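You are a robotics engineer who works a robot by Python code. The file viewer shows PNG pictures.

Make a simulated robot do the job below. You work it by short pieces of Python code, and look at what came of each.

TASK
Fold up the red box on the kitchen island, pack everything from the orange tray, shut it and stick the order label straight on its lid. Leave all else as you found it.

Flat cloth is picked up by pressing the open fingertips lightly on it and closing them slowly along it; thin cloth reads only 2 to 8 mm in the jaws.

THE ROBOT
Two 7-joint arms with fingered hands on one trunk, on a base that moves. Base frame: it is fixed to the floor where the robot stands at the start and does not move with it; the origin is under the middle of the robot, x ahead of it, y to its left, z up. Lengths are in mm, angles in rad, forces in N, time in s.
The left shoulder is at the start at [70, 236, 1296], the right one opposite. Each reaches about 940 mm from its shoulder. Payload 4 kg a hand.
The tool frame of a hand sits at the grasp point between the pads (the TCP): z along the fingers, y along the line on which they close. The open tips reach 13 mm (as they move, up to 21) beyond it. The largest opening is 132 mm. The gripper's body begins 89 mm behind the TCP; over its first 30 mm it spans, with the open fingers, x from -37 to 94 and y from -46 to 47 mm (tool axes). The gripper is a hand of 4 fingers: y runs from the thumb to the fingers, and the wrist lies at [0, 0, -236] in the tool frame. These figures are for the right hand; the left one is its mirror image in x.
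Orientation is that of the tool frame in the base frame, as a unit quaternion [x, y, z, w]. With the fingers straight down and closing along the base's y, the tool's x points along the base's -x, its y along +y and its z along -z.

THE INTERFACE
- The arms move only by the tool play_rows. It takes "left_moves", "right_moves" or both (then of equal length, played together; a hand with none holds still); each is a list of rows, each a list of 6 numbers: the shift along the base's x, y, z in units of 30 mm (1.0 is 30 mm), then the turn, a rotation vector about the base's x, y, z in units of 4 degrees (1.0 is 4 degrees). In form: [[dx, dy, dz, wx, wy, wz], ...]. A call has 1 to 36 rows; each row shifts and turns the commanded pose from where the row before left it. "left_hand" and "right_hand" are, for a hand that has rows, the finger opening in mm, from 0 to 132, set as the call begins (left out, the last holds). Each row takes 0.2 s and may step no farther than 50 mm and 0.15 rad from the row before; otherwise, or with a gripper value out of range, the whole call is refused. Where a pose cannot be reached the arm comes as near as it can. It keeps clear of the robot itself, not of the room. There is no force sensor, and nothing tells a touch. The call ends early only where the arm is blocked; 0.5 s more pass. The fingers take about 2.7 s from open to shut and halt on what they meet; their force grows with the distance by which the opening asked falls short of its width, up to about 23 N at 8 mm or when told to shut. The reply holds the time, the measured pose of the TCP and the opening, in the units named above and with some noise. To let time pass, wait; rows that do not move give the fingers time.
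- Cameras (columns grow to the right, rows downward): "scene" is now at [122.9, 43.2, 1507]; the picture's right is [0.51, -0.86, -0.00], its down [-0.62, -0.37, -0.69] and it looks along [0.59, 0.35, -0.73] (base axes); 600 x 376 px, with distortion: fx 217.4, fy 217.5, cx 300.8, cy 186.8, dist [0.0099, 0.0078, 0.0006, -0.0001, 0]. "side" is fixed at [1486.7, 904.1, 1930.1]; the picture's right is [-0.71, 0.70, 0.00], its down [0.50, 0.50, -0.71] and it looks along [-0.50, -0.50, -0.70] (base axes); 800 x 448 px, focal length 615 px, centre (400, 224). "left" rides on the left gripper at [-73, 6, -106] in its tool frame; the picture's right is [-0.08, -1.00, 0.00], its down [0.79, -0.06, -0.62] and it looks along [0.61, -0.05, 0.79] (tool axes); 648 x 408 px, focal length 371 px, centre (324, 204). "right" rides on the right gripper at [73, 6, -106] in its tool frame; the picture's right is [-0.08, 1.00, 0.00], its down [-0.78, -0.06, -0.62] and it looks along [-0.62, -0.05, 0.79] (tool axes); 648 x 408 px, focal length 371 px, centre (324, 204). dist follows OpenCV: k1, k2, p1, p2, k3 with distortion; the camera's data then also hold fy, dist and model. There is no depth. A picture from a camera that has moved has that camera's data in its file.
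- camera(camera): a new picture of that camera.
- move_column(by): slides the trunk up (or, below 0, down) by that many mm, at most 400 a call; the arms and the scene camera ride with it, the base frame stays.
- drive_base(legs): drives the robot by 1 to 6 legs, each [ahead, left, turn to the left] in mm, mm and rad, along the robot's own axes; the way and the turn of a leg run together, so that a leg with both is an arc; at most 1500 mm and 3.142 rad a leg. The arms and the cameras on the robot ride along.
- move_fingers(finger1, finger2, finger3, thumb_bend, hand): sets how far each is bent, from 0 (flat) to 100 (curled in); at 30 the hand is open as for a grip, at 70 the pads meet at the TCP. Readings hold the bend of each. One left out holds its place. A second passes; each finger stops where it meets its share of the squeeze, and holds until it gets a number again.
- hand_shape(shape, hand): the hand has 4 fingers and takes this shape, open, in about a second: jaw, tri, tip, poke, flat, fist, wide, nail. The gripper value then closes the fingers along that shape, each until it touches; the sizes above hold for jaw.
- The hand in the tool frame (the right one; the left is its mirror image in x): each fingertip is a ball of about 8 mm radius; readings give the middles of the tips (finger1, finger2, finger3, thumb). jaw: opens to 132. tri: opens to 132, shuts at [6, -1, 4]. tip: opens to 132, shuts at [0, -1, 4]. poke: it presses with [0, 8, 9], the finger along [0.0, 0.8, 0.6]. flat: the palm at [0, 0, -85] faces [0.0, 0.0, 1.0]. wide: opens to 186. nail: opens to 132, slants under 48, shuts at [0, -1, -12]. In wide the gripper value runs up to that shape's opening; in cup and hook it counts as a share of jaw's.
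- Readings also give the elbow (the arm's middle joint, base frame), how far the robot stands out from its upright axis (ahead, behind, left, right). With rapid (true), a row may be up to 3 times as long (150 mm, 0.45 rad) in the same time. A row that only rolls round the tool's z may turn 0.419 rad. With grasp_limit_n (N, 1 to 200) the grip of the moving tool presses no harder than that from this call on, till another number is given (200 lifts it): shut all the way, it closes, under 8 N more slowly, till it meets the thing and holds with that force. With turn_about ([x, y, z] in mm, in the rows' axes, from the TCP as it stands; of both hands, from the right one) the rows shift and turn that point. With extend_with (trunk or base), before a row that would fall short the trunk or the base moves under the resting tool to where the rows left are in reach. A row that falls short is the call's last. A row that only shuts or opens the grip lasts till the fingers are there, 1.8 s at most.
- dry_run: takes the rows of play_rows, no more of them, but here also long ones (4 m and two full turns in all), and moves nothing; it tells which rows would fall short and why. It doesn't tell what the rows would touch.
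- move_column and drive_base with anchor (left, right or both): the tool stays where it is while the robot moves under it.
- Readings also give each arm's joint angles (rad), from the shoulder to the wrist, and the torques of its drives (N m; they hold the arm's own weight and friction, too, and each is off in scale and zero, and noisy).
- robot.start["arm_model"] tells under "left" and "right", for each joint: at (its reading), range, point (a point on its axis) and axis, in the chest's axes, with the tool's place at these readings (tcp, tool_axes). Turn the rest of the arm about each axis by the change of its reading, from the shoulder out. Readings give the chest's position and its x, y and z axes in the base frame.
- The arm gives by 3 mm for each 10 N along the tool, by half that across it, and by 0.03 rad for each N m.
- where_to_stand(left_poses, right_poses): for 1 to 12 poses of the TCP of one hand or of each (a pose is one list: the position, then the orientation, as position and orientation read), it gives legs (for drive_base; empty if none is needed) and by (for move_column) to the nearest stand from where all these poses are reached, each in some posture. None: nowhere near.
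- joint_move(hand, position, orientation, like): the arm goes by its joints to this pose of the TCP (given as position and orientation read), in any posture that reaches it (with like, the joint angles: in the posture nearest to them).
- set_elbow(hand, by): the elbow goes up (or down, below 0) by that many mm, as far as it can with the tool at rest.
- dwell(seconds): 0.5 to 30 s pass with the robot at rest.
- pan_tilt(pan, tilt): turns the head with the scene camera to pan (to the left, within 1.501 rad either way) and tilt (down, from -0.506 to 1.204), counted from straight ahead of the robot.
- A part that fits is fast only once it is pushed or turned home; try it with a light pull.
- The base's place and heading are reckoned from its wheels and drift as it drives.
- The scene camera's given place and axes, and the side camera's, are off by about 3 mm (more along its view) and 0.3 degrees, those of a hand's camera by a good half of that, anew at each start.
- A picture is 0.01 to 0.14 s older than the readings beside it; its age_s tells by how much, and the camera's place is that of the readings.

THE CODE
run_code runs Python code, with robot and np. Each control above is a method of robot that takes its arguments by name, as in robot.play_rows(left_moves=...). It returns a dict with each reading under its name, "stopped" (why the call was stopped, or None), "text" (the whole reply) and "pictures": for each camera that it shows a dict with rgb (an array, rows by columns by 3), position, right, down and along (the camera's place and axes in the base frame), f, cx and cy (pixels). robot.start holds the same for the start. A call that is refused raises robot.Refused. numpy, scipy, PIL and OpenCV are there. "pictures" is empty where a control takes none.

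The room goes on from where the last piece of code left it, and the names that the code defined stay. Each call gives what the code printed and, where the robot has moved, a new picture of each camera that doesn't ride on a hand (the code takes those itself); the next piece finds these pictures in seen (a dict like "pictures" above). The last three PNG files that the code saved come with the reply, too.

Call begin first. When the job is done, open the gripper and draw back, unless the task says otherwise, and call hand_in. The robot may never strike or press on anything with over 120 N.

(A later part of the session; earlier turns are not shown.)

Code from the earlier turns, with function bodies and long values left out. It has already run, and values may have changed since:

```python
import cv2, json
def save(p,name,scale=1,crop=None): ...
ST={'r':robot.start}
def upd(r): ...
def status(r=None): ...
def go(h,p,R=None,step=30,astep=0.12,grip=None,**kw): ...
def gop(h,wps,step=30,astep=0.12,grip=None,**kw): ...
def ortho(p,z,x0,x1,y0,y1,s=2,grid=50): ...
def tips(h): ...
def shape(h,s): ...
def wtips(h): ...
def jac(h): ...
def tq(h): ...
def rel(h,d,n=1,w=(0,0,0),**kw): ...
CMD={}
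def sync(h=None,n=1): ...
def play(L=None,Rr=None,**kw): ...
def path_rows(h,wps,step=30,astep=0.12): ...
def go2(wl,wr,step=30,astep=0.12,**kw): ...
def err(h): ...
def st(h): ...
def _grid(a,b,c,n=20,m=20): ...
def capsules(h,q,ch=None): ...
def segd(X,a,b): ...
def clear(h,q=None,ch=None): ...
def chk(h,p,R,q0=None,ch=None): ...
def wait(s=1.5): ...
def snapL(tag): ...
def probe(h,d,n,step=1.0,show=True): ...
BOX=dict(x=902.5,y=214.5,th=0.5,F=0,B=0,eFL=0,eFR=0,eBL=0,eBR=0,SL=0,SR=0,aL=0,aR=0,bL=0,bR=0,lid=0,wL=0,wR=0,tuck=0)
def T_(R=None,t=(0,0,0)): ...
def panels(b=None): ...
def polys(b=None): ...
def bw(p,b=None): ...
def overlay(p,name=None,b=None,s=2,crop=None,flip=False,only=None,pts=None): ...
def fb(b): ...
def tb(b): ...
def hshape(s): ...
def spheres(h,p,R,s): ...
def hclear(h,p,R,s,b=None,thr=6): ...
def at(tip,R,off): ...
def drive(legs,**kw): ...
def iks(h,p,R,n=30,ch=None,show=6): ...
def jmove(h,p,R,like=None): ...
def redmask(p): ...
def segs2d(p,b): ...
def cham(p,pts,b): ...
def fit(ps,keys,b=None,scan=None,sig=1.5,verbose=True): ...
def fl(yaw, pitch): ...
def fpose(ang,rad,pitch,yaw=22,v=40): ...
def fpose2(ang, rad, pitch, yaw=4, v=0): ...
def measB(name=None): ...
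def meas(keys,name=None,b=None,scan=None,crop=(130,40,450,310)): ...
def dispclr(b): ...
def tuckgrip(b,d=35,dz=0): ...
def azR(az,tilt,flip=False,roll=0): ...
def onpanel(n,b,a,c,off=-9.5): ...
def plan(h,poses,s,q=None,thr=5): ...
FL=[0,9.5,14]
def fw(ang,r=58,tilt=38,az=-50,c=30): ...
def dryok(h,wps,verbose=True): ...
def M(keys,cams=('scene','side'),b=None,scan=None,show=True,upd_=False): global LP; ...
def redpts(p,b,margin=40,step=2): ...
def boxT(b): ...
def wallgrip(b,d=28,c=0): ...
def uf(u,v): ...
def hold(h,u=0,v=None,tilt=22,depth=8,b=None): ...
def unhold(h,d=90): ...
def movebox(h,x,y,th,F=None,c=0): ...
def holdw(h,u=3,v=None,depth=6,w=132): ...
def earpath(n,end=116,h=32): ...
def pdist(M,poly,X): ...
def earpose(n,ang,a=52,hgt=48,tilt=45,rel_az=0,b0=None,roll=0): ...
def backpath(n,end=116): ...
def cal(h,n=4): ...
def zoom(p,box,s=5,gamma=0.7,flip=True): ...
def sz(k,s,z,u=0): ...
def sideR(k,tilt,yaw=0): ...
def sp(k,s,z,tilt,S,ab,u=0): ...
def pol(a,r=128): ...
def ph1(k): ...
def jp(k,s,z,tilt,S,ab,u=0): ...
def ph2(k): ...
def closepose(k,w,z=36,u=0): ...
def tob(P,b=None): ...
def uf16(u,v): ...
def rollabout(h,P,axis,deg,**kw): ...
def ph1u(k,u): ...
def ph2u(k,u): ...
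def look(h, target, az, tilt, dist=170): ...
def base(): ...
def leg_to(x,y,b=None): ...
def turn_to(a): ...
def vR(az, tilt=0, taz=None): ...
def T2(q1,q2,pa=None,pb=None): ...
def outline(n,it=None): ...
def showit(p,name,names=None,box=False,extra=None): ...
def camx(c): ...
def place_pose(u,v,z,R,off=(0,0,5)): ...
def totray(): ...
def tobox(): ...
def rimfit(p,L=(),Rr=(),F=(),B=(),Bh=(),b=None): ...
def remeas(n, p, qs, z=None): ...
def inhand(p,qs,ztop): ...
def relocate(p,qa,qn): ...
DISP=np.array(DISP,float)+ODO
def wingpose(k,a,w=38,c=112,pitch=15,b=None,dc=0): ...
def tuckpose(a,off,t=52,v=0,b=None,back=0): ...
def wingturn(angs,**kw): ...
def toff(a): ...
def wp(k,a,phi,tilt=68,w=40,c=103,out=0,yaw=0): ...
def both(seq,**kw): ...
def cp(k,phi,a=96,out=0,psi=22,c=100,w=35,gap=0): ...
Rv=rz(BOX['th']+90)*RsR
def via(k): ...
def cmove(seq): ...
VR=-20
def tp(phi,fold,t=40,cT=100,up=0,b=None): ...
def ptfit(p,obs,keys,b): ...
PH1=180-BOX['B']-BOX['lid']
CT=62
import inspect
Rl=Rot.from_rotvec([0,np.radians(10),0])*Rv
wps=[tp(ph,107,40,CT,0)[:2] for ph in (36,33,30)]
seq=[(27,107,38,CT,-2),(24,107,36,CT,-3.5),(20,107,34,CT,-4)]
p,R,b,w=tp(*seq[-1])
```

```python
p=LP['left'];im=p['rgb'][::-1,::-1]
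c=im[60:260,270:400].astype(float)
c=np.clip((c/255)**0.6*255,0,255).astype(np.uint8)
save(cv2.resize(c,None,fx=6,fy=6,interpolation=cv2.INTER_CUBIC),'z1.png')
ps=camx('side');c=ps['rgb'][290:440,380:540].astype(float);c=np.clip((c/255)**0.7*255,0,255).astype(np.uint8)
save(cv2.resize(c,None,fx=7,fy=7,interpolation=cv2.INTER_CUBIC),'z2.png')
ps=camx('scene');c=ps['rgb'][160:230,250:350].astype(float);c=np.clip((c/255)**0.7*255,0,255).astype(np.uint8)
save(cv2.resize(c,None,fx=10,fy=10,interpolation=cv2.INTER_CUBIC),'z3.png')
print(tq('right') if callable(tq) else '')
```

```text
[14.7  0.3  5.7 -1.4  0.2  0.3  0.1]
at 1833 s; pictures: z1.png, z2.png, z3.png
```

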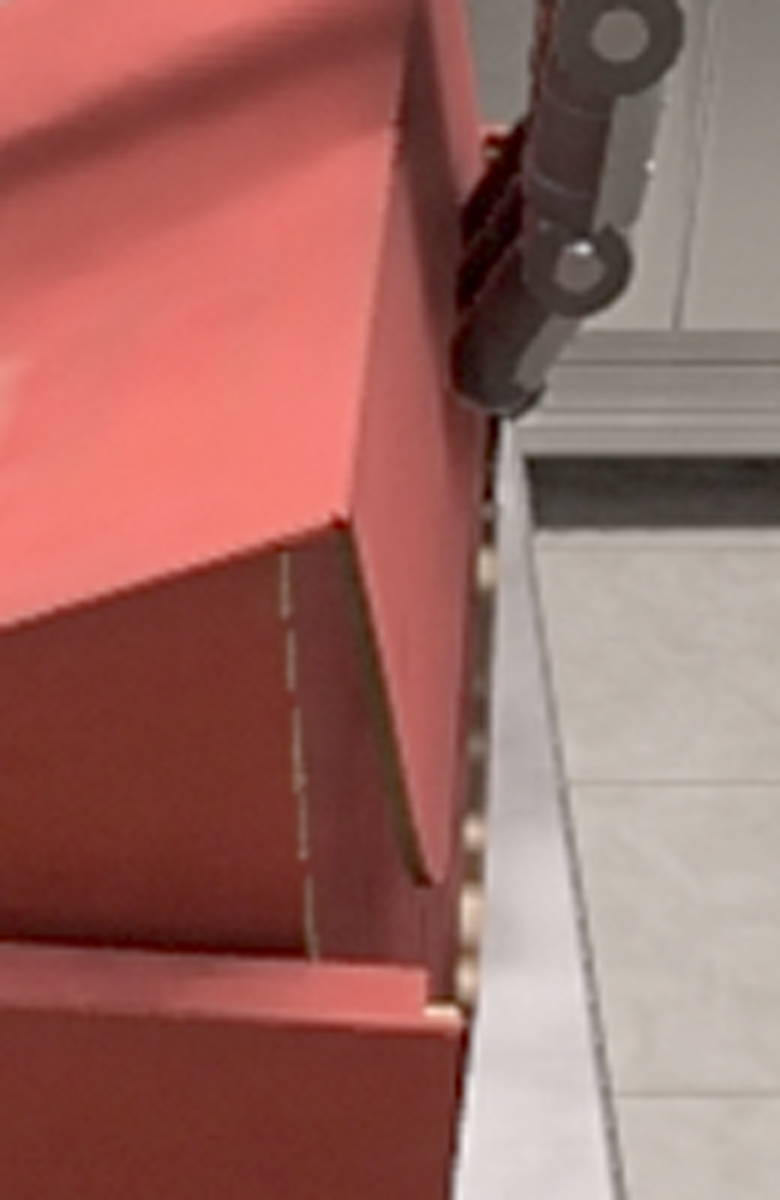

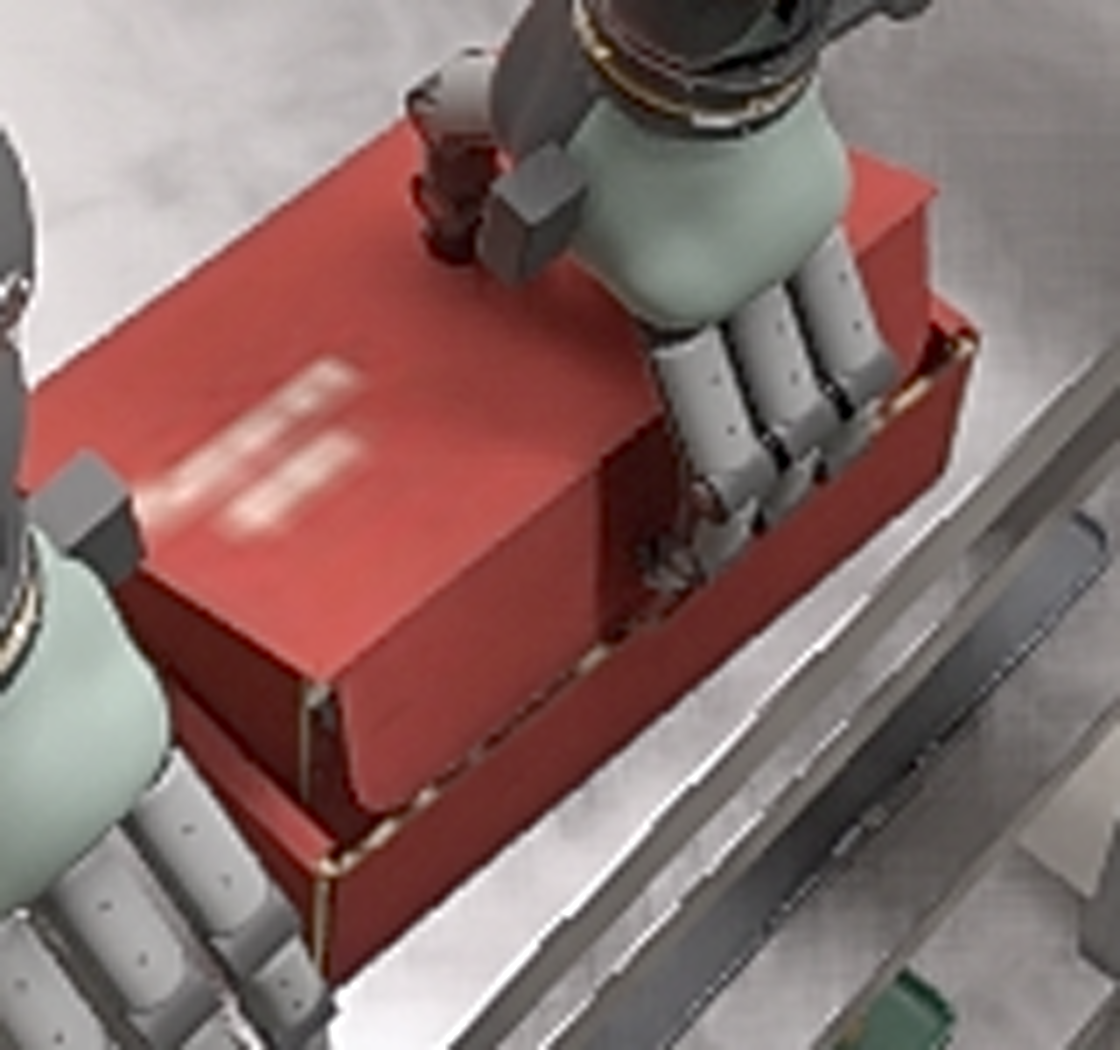

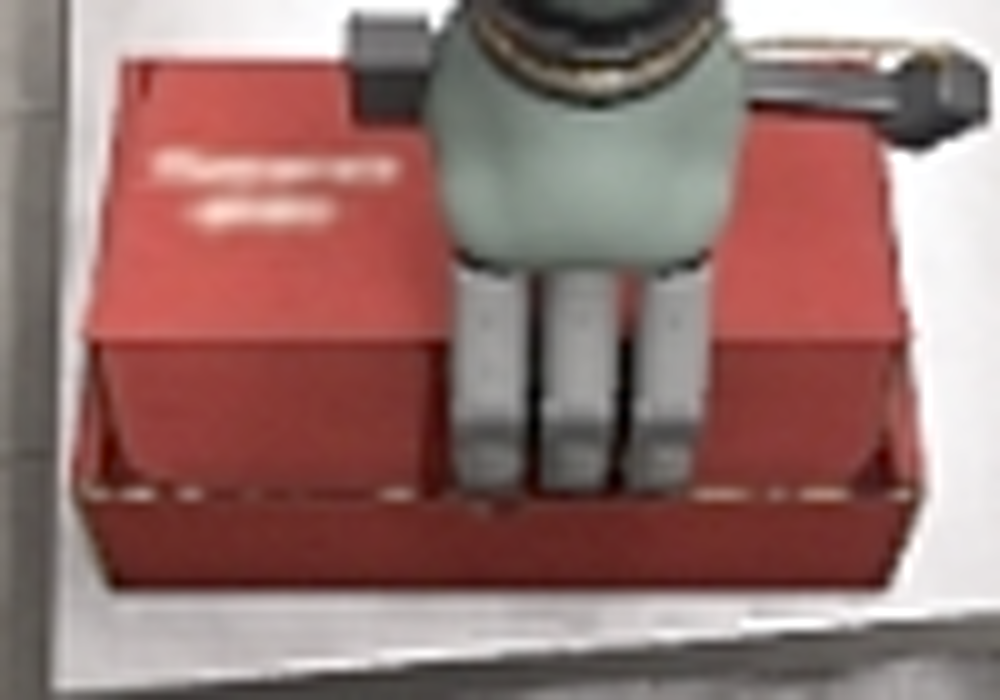

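```python
seq=[(17.5,107,32,CT,-4)]
gop('right',[tp(*a)[:2] for a in seq],step=3)
print([tob(x) for x in wtips('right')],err('right'),tq('right'))
print({k:v for k,v in ST['r'].items() if 'bend' in k or 'finger' in k})
r=upd(robot.move_fingers(finger1=27,finger2=27,finger3=27,hand='right'))
print([tob(x) for x in wtips('right')],err('right'),tq('right'))
p,R,b,w=tp(*seq[-1])
M(None,cams=('left',),b=b,show=True);status()
```

```text
[array([-82. , -44.3,  86.8]), array([-81.1, -21.3,  87.1]), array([-82.1,   1.9,  86.6]), array([ 21.8, -20.8, 104.2])] [-1.5  0.7  2.8 -0.6 -0.2  0.1] [15.3  1.8  5.1 -2.5 -0.2 -0.1 -0.1]
{'left_bend': [34.0, 34.0, 34.0, 35.0], 'left_fingertips': [[-23.2, 68.1, 4.9], [-0.4, 67.8, 5.1], [22.9, 67.7, 4.9], [-0.1, -70.0, 2.9]], 'right_bend': [43.0, 43.0, 44.0, 44.0], 'right_fingertips': [[22.7, 52.4, 5.1], [-0.3, 51.4, 5.0], [-23.5, 52.4, 5.4], [-0.6, -52.9, 2.2]]}
[array([-99.2, -43.8,  85.4]), array([-98.8, -20.9,  85.3]), array([-99.6,   2.7,  86.9]), array([ 22. , -19.8, 105.6])] [-0.5  0.5  4.3 -0.4 -0.3  0.1] [15.4  1.4  5.2 -1.4 -0.2  0.1 -0. ]
left [1153.4, 543.3, 1031.2] y [0.02, 1.0, -0.01] z [-0.18, -0.0, -0.98] w 118.5 jaw q [1.983, 1.023, -1.92, 2.276, -1.264, 0.209, -0.304] elb [1454.7, 682.5, 1372.3]
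right [917.2, 507.8, 961.6] y [0.03, 0.99, -0.14] z [0.0, -0.14, -0.99] w 110.6 fingers q [1.939, 0.169, -2.079, 1.977, -1.047, 0.031, 0.185] elb [666.2, 573.4, 1408.4]
t 1835.0 stopped None base [946.7, 963.8, -1.602] trunk [-778.0, 162.0]
at 1835 s; pictures: scene, side, left.png
```

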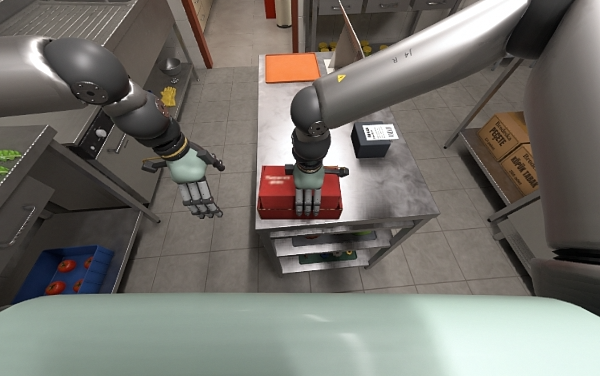

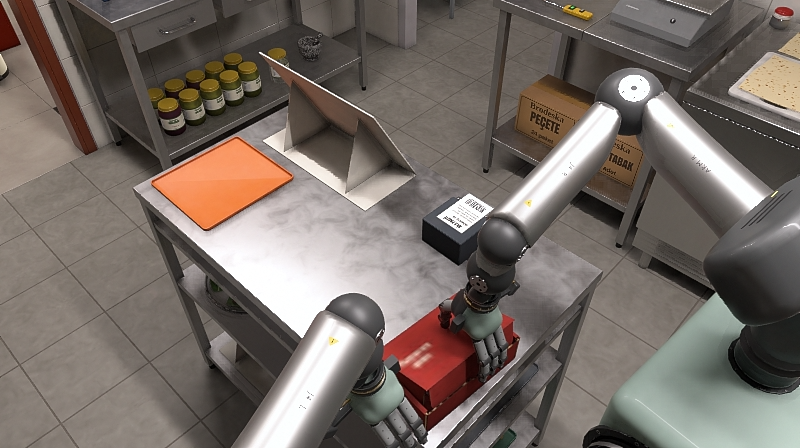

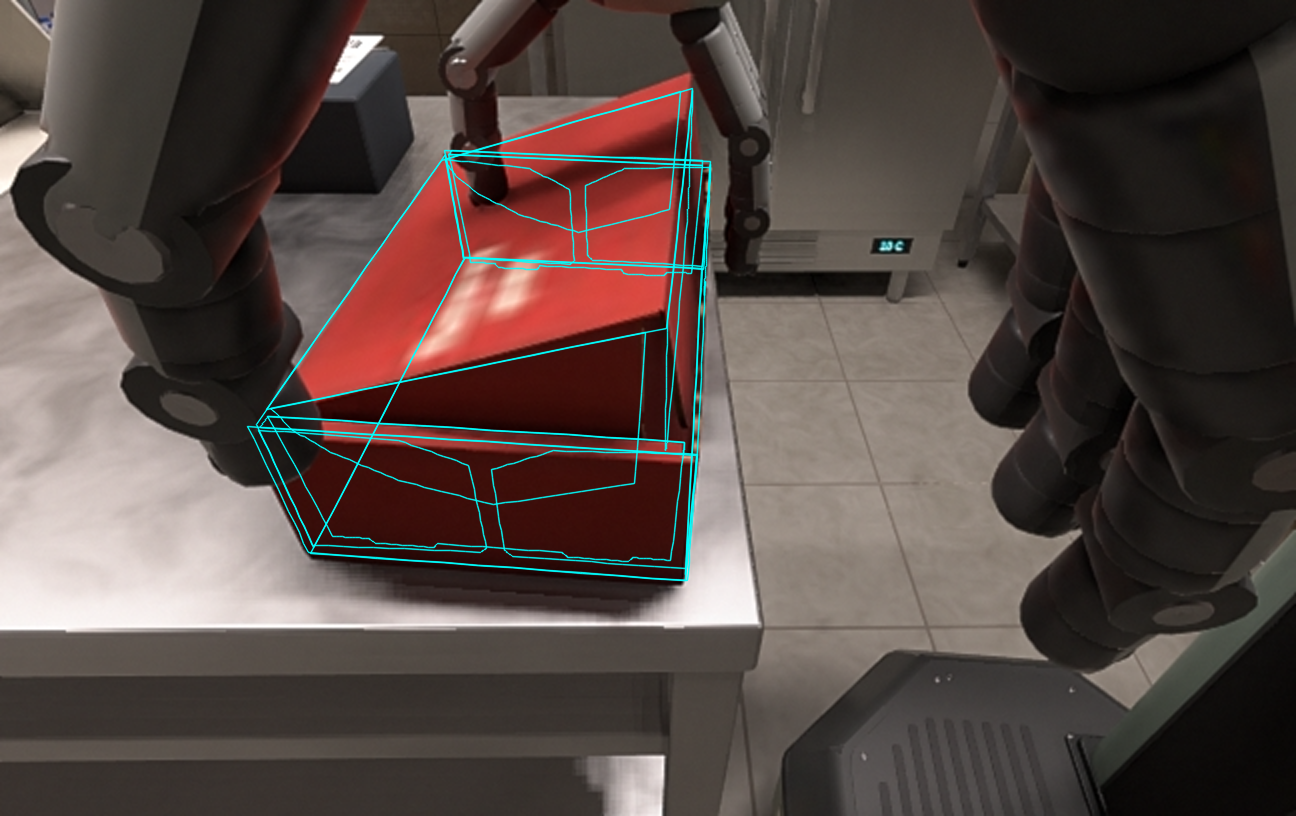

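```python
def thp(phi,c=62,up=0):
    b=dict(BOX,lid=180-BOX['B']-phi,tuck=90+phi*0.6);return (panels(b)['lid'][0]@[c,VR,-9.6-up,1])[:3],b
T0,_=thp(17.5,62,-4);P0=CMD['right'][0].copy();R0=CMD['right'][1]
for ph in (14,11,8):
    T,b=thp(ph,62,-4);go('right',P0+T-T0,R0,step=2)
    print(ph,tob(wtips('right')[3]),tob(wtips('right')[1]),err('right'),tq('right'))
M(None,cams=('left',),b=b,show=True)
```

```text
14 [ 24.4 -20.1 100. ] [-106.4  -20.5   81.7] [-0.3 -0.4  3.3 -0.6 -0.3  0. ] [15.6  1.   4.9 -1.5 -0.1  0.1  0.1]
11 [ 22.8 -20.1  96.3] [-108.   -20.8   78. ] [-0.5  0.3  2.7 -0.6 -0.3  0.1] [15.6  0.8  4.5 -1.5 -0.3  0.1  0.1]
8 [ 22.8 -20.6  93.5] [-107.9  -21.    75.2] [-0.9 -0.6  3.  -0.6 -0.3  0. ] [15.4  1.8  4.9 -1.1 -0.4  0.1  0. ]
at 1837 s; pictures: scene, side, left.png
```

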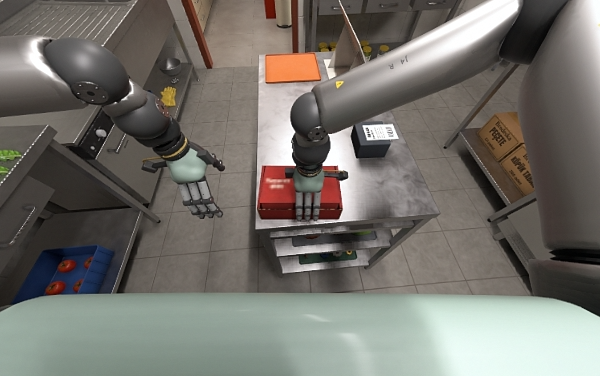

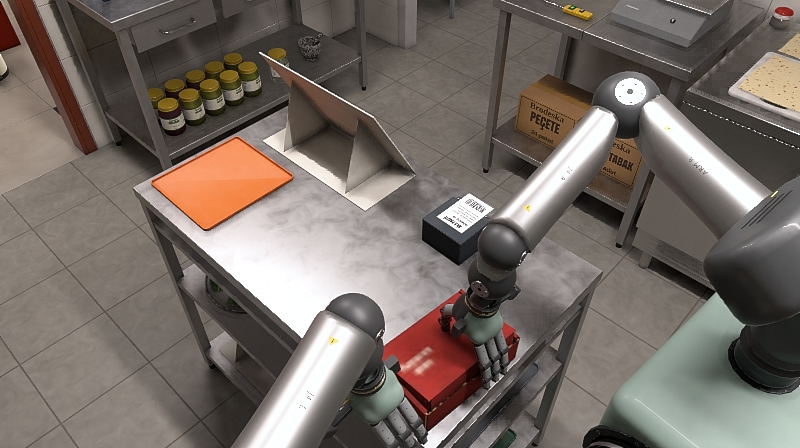

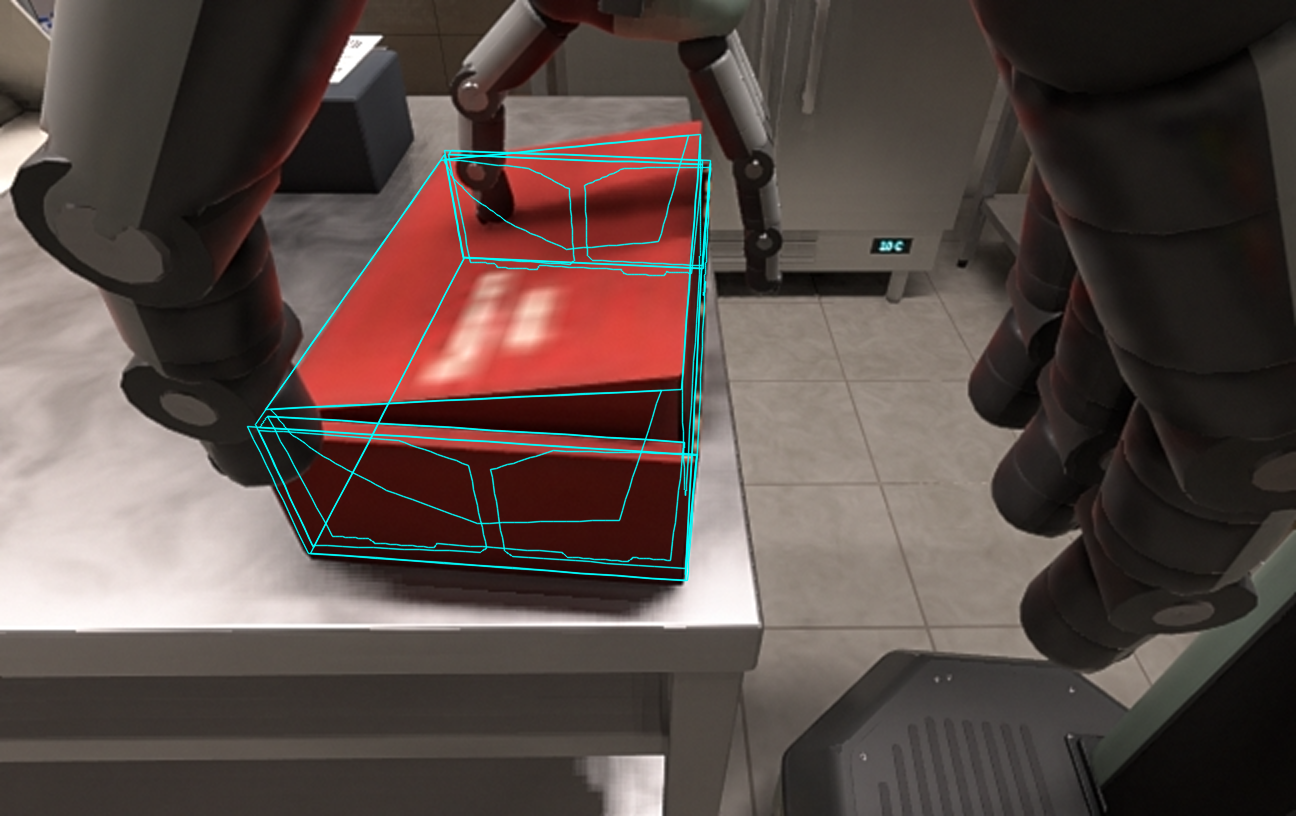

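```python
for ph in (5,2,0,-2):
    T,b=thp(ph,62,-4);go('right',P0+T-T0,R0,step=2)
    print(ph,tob(wtips('right')[3]),tob(wtips('right')[1]),err('right'),tq('right'))
b=thp(0)[1]
M(None,cams=('left',),b=b,show=True)
save(zoom(LP['left'],(110,50,390,310),4),'z1.png')
```

```text
5 [ 21.8 -20.9  92. ] [-108.9  -21.3   73.5] [-1.2 -0.2  4.6 -0.7 -0.2 -0. ] [15.2  0.3  5.1 -1.4 -0.   0.1 -0. ]
2 [ 20.1 -20.   86.4] [-110.7  -20.4   68.1] [-0.2  1.   2.4 -0.6 -0.2 -0. ] [15.9  0.8  5.9 -1.6 -0.2  0.1  0.1]
0 [ 20.6 -21.5  84.5] [-110.1  -21.9   66.5] [-1.7  0.2  2.7 -0.4 -0.1 -0. ] [16.8  1.   5.4 -1.4 -0.1 -0.1  0. ]
-2 [ 20.8 -21.3  82.7] [-109.9  -21.7   64.2] [-1.5 -0.1  2.9 -0.7 -0.2 -0. ] [16.   0.7  5.2 -1.4 -0.1  0.2  0. ]
at 1840 s; pictures: scene, side, left.png, z1.png
```

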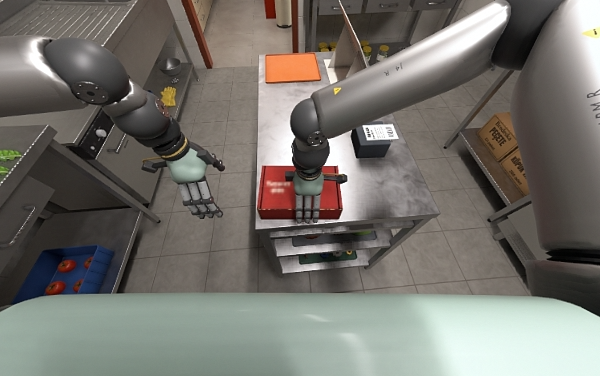

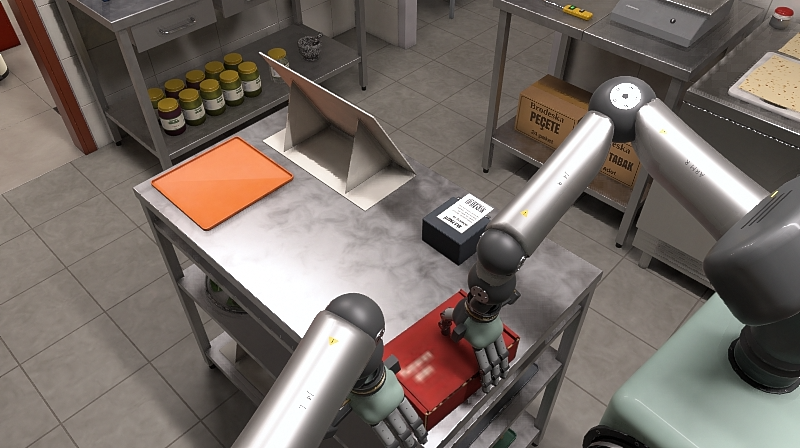

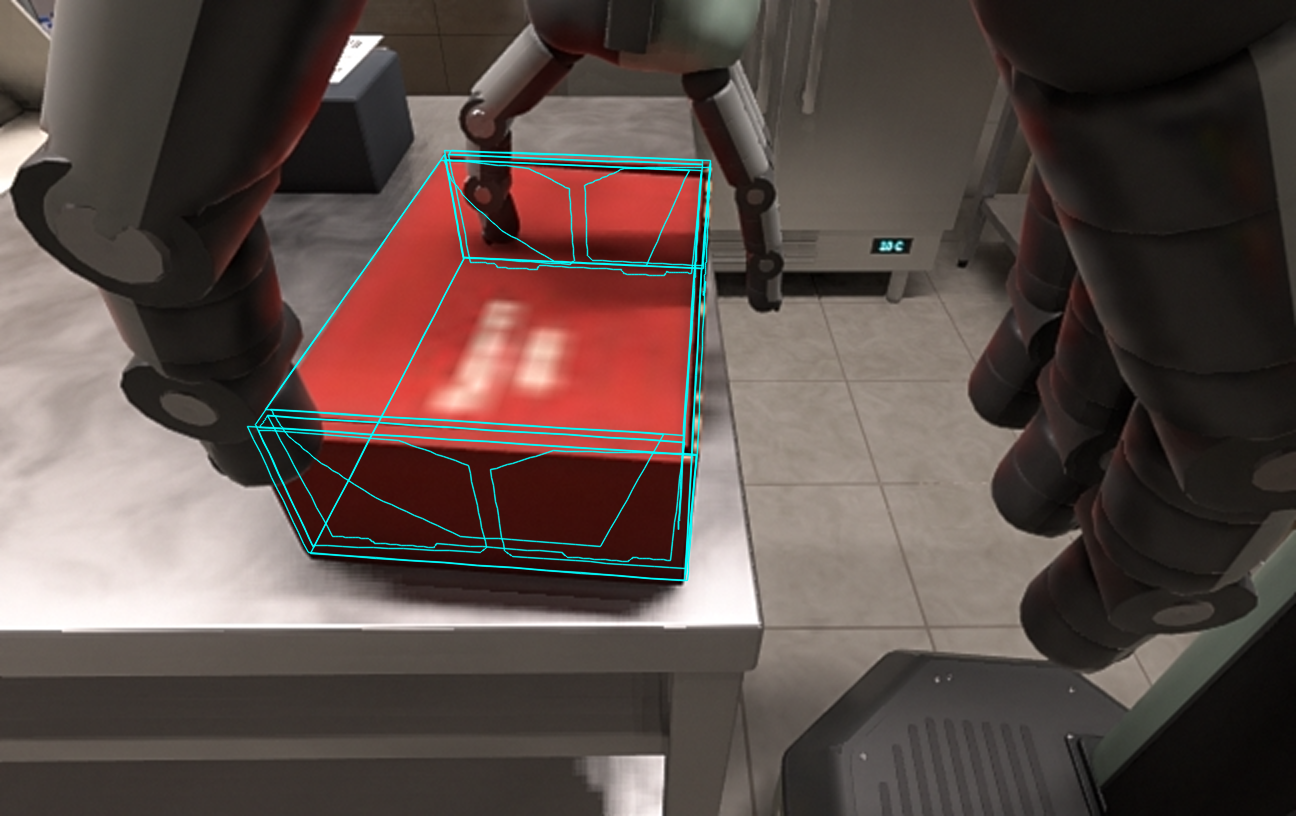

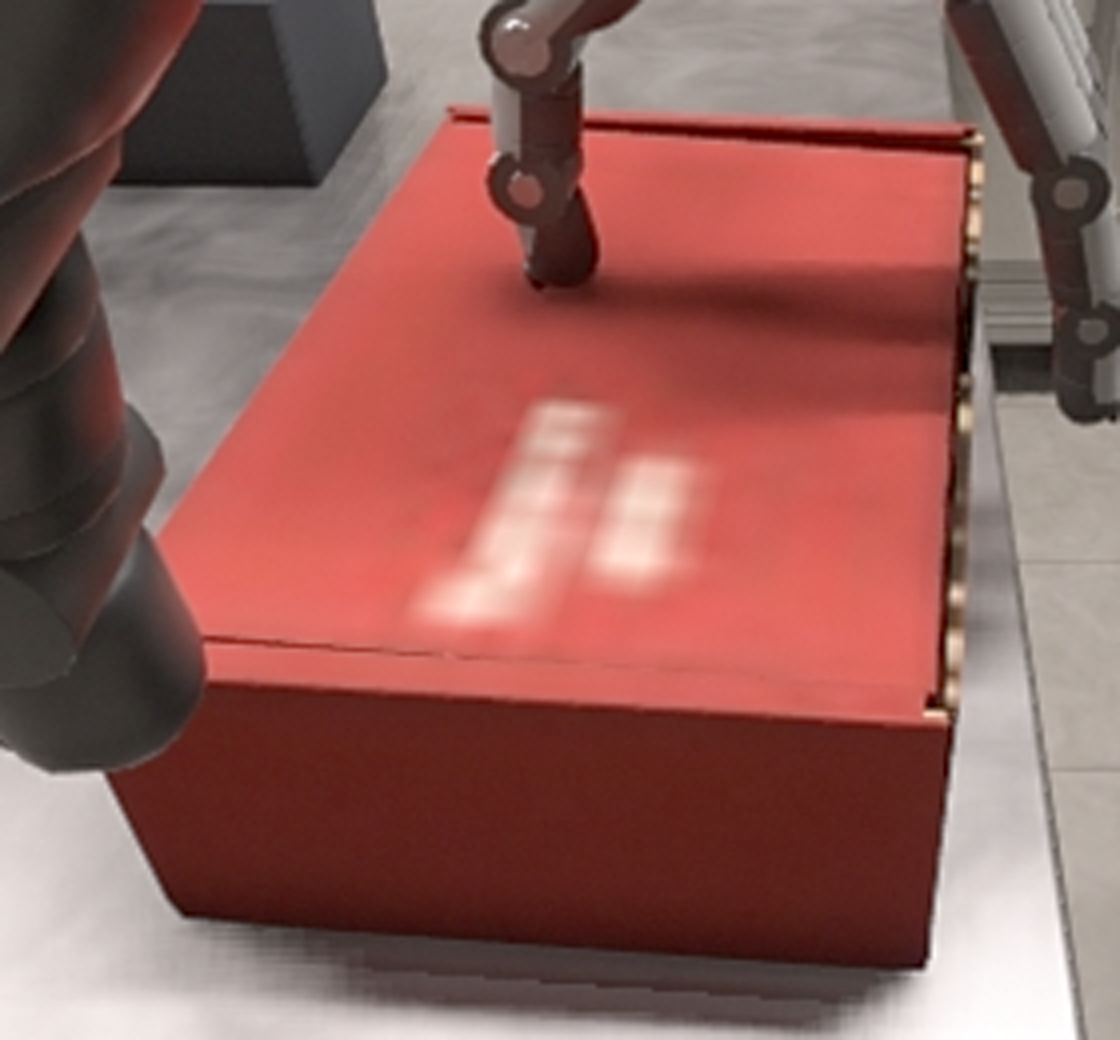

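```python
wait(30)
rel('right',[0,0,4],2)
M(None,cams=('left',),b=b,show=False);z0=zoom(LP['left'],(110,50,390,310),3)
rel('right',[0,0,8],4)
wait(2)
M(None,cams=('left',),b=b,show=True);z1=zoom(LP['left'],(110,50,390,310),3)
save(np.hstack([z0,z1]),'z1.png');print(tob(wtips('right')[3]),err('right'))
```

```text
[ 18.3 -20.4  91.8] [-0.8  0.5  0.2  0.  -0.2 -0.1]
at 1874 s; pictures: scene, side, left.png, z1.png
```

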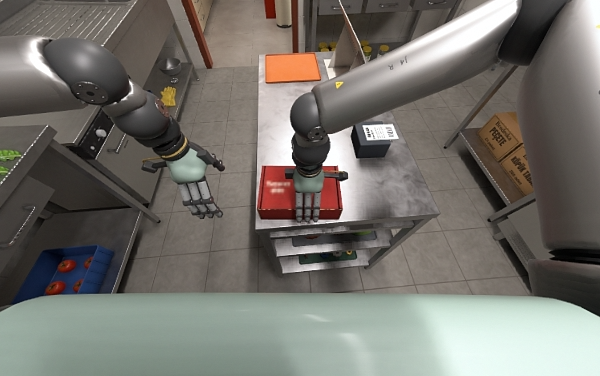

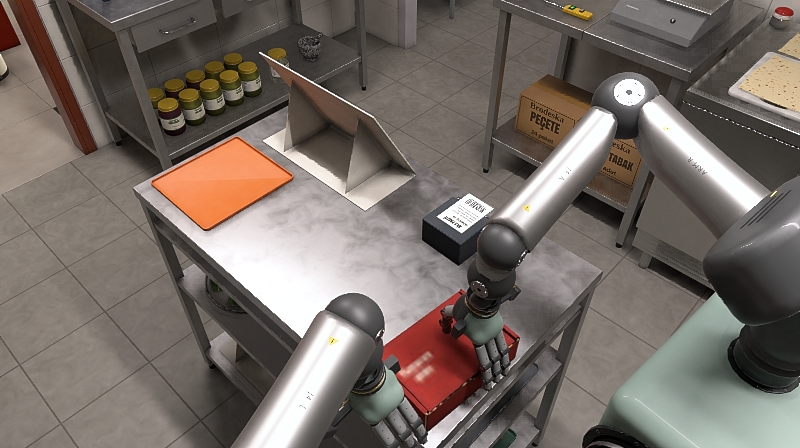

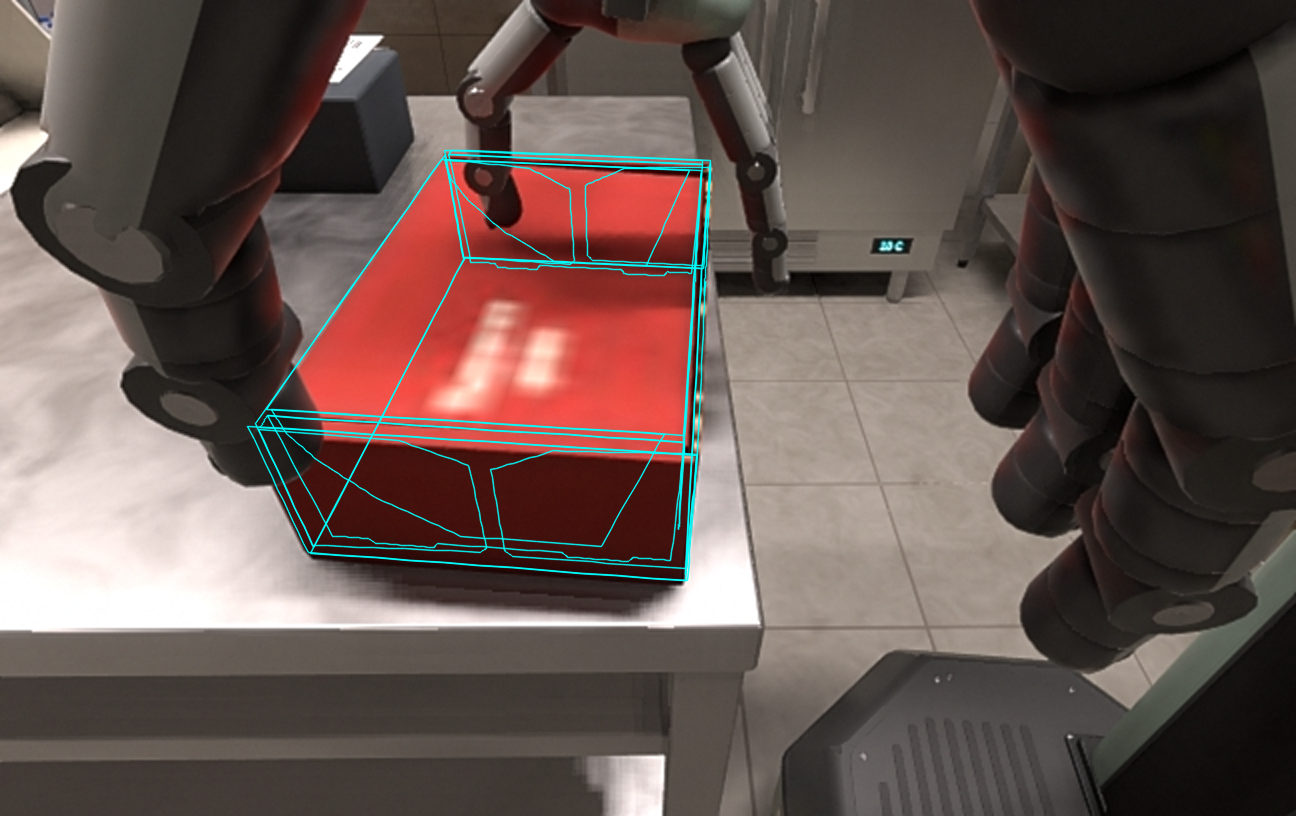

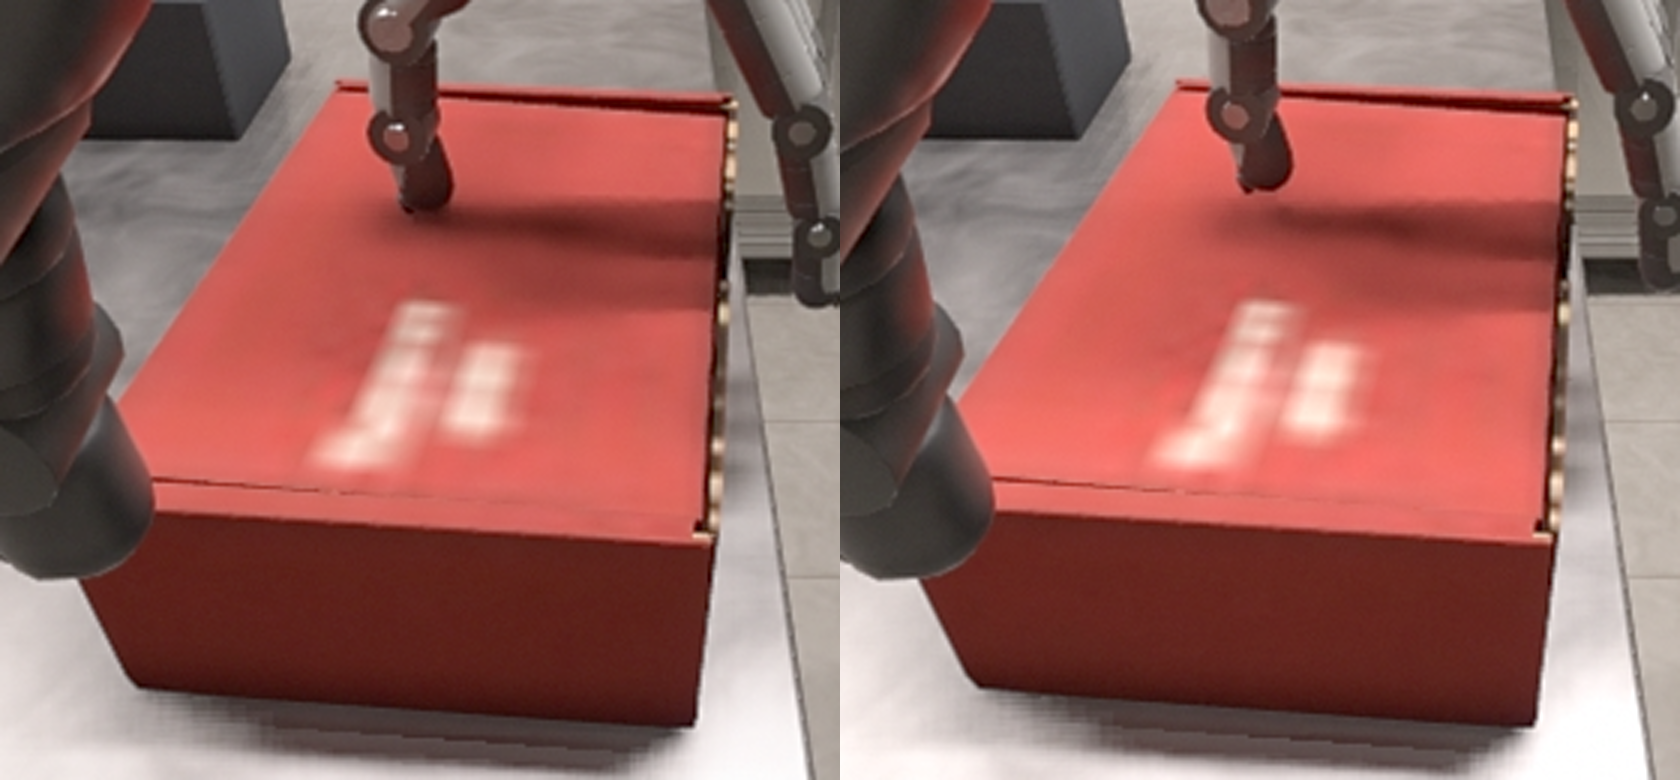

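```python
BOX.update(lid=91,tuck=89)
rel('right',[0,10,110],5)
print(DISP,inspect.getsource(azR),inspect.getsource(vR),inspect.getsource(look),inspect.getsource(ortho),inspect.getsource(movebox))
status()
for P,R in [([650,330,1090],Rv),([620,270,1080],Rv),([700,330,1080],azR(-90,30))]:
    chk('right',P,R);print(hclear('right',np.array(P,float),R,[40]*4,thr=40))
```

```text
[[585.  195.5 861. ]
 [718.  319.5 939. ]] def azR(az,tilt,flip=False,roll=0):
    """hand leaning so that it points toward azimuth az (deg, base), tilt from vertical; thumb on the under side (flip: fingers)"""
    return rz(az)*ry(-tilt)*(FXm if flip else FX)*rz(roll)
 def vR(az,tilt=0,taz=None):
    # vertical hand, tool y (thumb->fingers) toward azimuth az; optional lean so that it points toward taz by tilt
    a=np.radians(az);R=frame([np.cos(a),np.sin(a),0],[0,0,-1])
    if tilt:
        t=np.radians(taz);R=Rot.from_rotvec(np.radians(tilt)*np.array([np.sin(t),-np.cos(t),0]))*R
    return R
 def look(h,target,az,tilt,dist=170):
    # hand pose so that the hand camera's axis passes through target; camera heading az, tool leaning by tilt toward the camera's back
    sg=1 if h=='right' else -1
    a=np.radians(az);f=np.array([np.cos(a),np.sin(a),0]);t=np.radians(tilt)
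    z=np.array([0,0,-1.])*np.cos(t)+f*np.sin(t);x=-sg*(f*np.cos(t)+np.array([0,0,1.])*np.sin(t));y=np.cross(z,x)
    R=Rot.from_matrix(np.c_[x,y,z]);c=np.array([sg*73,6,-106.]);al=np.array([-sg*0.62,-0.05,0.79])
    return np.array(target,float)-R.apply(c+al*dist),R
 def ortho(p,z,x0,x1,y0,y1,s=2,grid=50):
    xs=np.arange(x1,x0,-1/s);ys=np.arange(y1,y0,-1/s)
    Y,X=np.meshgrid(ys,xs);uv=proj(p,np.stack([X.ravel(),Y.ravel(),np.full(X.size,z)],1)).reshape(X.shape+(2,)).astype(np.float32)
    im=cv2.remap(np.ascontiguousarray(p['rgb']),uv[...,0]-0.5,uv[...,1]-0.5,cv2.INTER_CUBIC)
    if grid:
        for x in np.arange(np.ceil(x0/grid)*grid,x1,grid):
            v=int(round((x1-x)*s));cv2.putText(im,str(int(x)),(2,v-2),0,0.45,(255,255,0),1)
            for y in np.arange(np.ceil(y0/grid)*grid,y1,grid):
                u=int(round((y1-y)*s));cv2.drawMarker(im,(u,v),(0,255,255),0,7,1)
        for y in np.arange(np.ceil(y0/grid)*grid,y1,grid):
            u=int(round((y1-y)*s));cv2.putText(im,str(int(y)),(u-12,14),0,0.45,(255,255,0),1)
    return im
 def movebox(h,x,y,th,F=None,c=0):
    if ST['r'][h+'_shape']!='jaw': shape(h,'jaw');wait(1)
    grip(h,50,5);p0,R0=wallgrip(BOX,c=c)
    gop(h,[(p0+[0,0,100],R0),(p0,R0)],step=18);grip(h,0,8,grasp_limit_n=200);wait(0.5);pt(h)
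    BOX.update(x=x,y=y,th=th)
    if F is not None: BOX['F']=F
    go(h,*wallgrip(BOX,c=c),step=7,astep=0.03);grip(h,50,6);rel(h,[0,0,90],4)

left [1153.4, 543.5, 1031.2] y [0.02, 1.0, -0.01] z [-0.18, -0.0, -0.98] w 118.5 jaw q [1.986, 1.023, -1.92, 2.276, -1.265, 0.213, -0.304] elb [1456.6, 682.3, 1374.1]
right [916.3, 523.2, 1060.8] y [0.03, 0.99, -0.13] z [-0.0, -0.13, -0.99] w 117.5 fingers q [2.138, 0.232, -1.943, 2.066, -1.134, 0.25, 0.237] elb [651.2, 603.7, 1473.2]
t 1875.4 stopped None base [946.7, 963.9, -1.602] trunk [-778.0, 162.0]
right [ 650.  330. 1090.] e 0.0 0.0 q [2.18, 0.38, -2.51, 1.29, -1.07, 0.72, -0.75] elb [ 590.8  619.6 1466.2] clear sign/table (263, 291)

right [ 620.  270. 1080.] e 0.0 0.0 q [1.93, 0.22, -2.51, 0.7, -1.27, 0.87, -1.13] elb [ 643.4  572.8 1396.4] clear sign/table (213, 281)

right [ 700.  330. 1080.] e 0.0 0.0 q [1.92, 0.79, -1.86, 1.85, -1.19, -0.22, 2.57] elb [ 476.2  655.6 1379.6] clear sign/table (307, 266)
at 1875 s; pictures: scene, side
```

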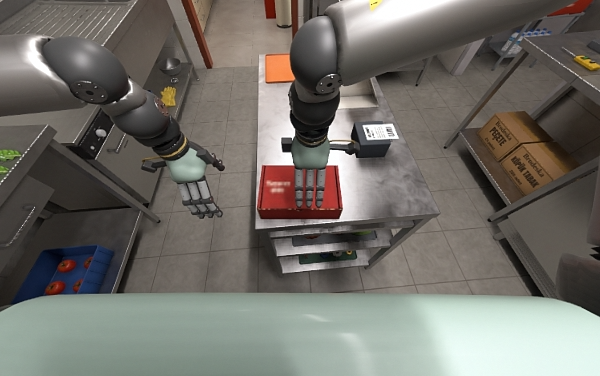

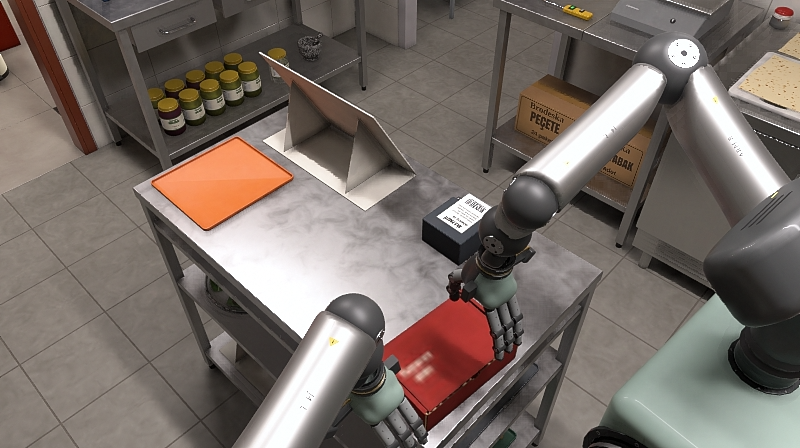

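```python
shape('right','flat');wait(1);print(np.round(tips('right'),1))
Rp=vR(BOX['th']+180)
for u in (-110,-91):
    p=at(bw([u,0,42]),Rp,FL);chk('right',p,Rp);print(hclear('right',p,Rp,'flat',thr=20))
```

```text
[[ 23.2   9.2  13.9]
 [ -0.4  33.5  16.6]
 [-22.6  10.4  14.2]
 [  0.1  20.7   1.7]]
right [939.8 577.  919.7] e 0.0 0.0 q [1.84, 0.09, -2.08, 2.0, -1.02, 0.06, 0.28] elb [ 696.8  560.2 1377.8] clear sign/table (526, 121)
F:th1:20
right [939.2 558.  919.7] e 0.0 0.0 q [1.84, 0.09, -2.09, 1.94, -1.02, 0.09, 0.23] elb [ 695.2  560.3 1377.7] clear sign/table (519, 121)
F:f11:6 F:f12:4 F:f1tip:2 F:f31:6 F:f32:4 F:f3tip:2 F:th1:6 F:th2:8 F:thtip:15 lid:f11:12 lid:f12:14 lid:f31:12 lid:f32:14 lid:th1:9 lid:th2:12 tuck:f11:12 tuck:f12:9 tuck:f1tip:7 tuck:f31:12 tuck:f32:9 tuck:f3tip:7 tuck:th1:9 tuck:th2:12
at 1877 s; pictures: scene, side
```

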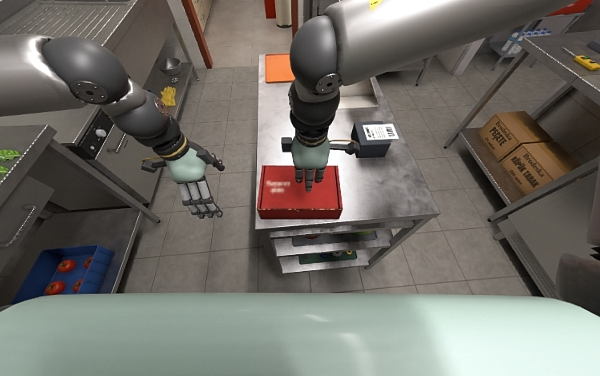

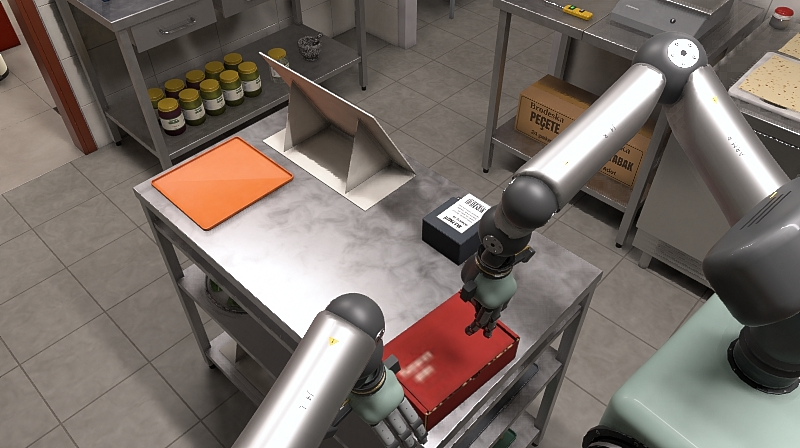

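```python
go('left',bw([-60,260,260]),Rl)
p=at(bw([-110,0,42]),Rp,FL)
gop('right',[(p+[0,0,110],Rp),(p,Rp)],step=20)
M(None,cams=('right',),show=True)
go('right',at(bw([-92,0,42]),Rp,FL),Rp,step=6)
go('right',at(bw([-20,0,42]),Rp,FL),Rp,step=5)
print([tob(x) for x in wtips('right')],err('right'))
go('right',at(bw([-40,0,42]),Rp,FL),Rp,step=10)
BOX.update(x=BOX['x']+70*np.cos(np.radians(BOX['th'])),y=BOX['y']+70*np.sin(np.radians(BOX['th'])))
rel('right',[0,0,130],5)
M(None,cams=('side','left'),show=True)
```

```text
[array([-19. , -24.1,  46.2]), array([-44.2,  -0.9,  43.5]), array([-20.2,  21.2,  46.5]), array([-31.3,  -1.2,  58.3])] [-1.   0.1  1.2  0.3  0.2  0.3]
at 1889 s; pictures: scene, side, right.png, side.png, left.png
```

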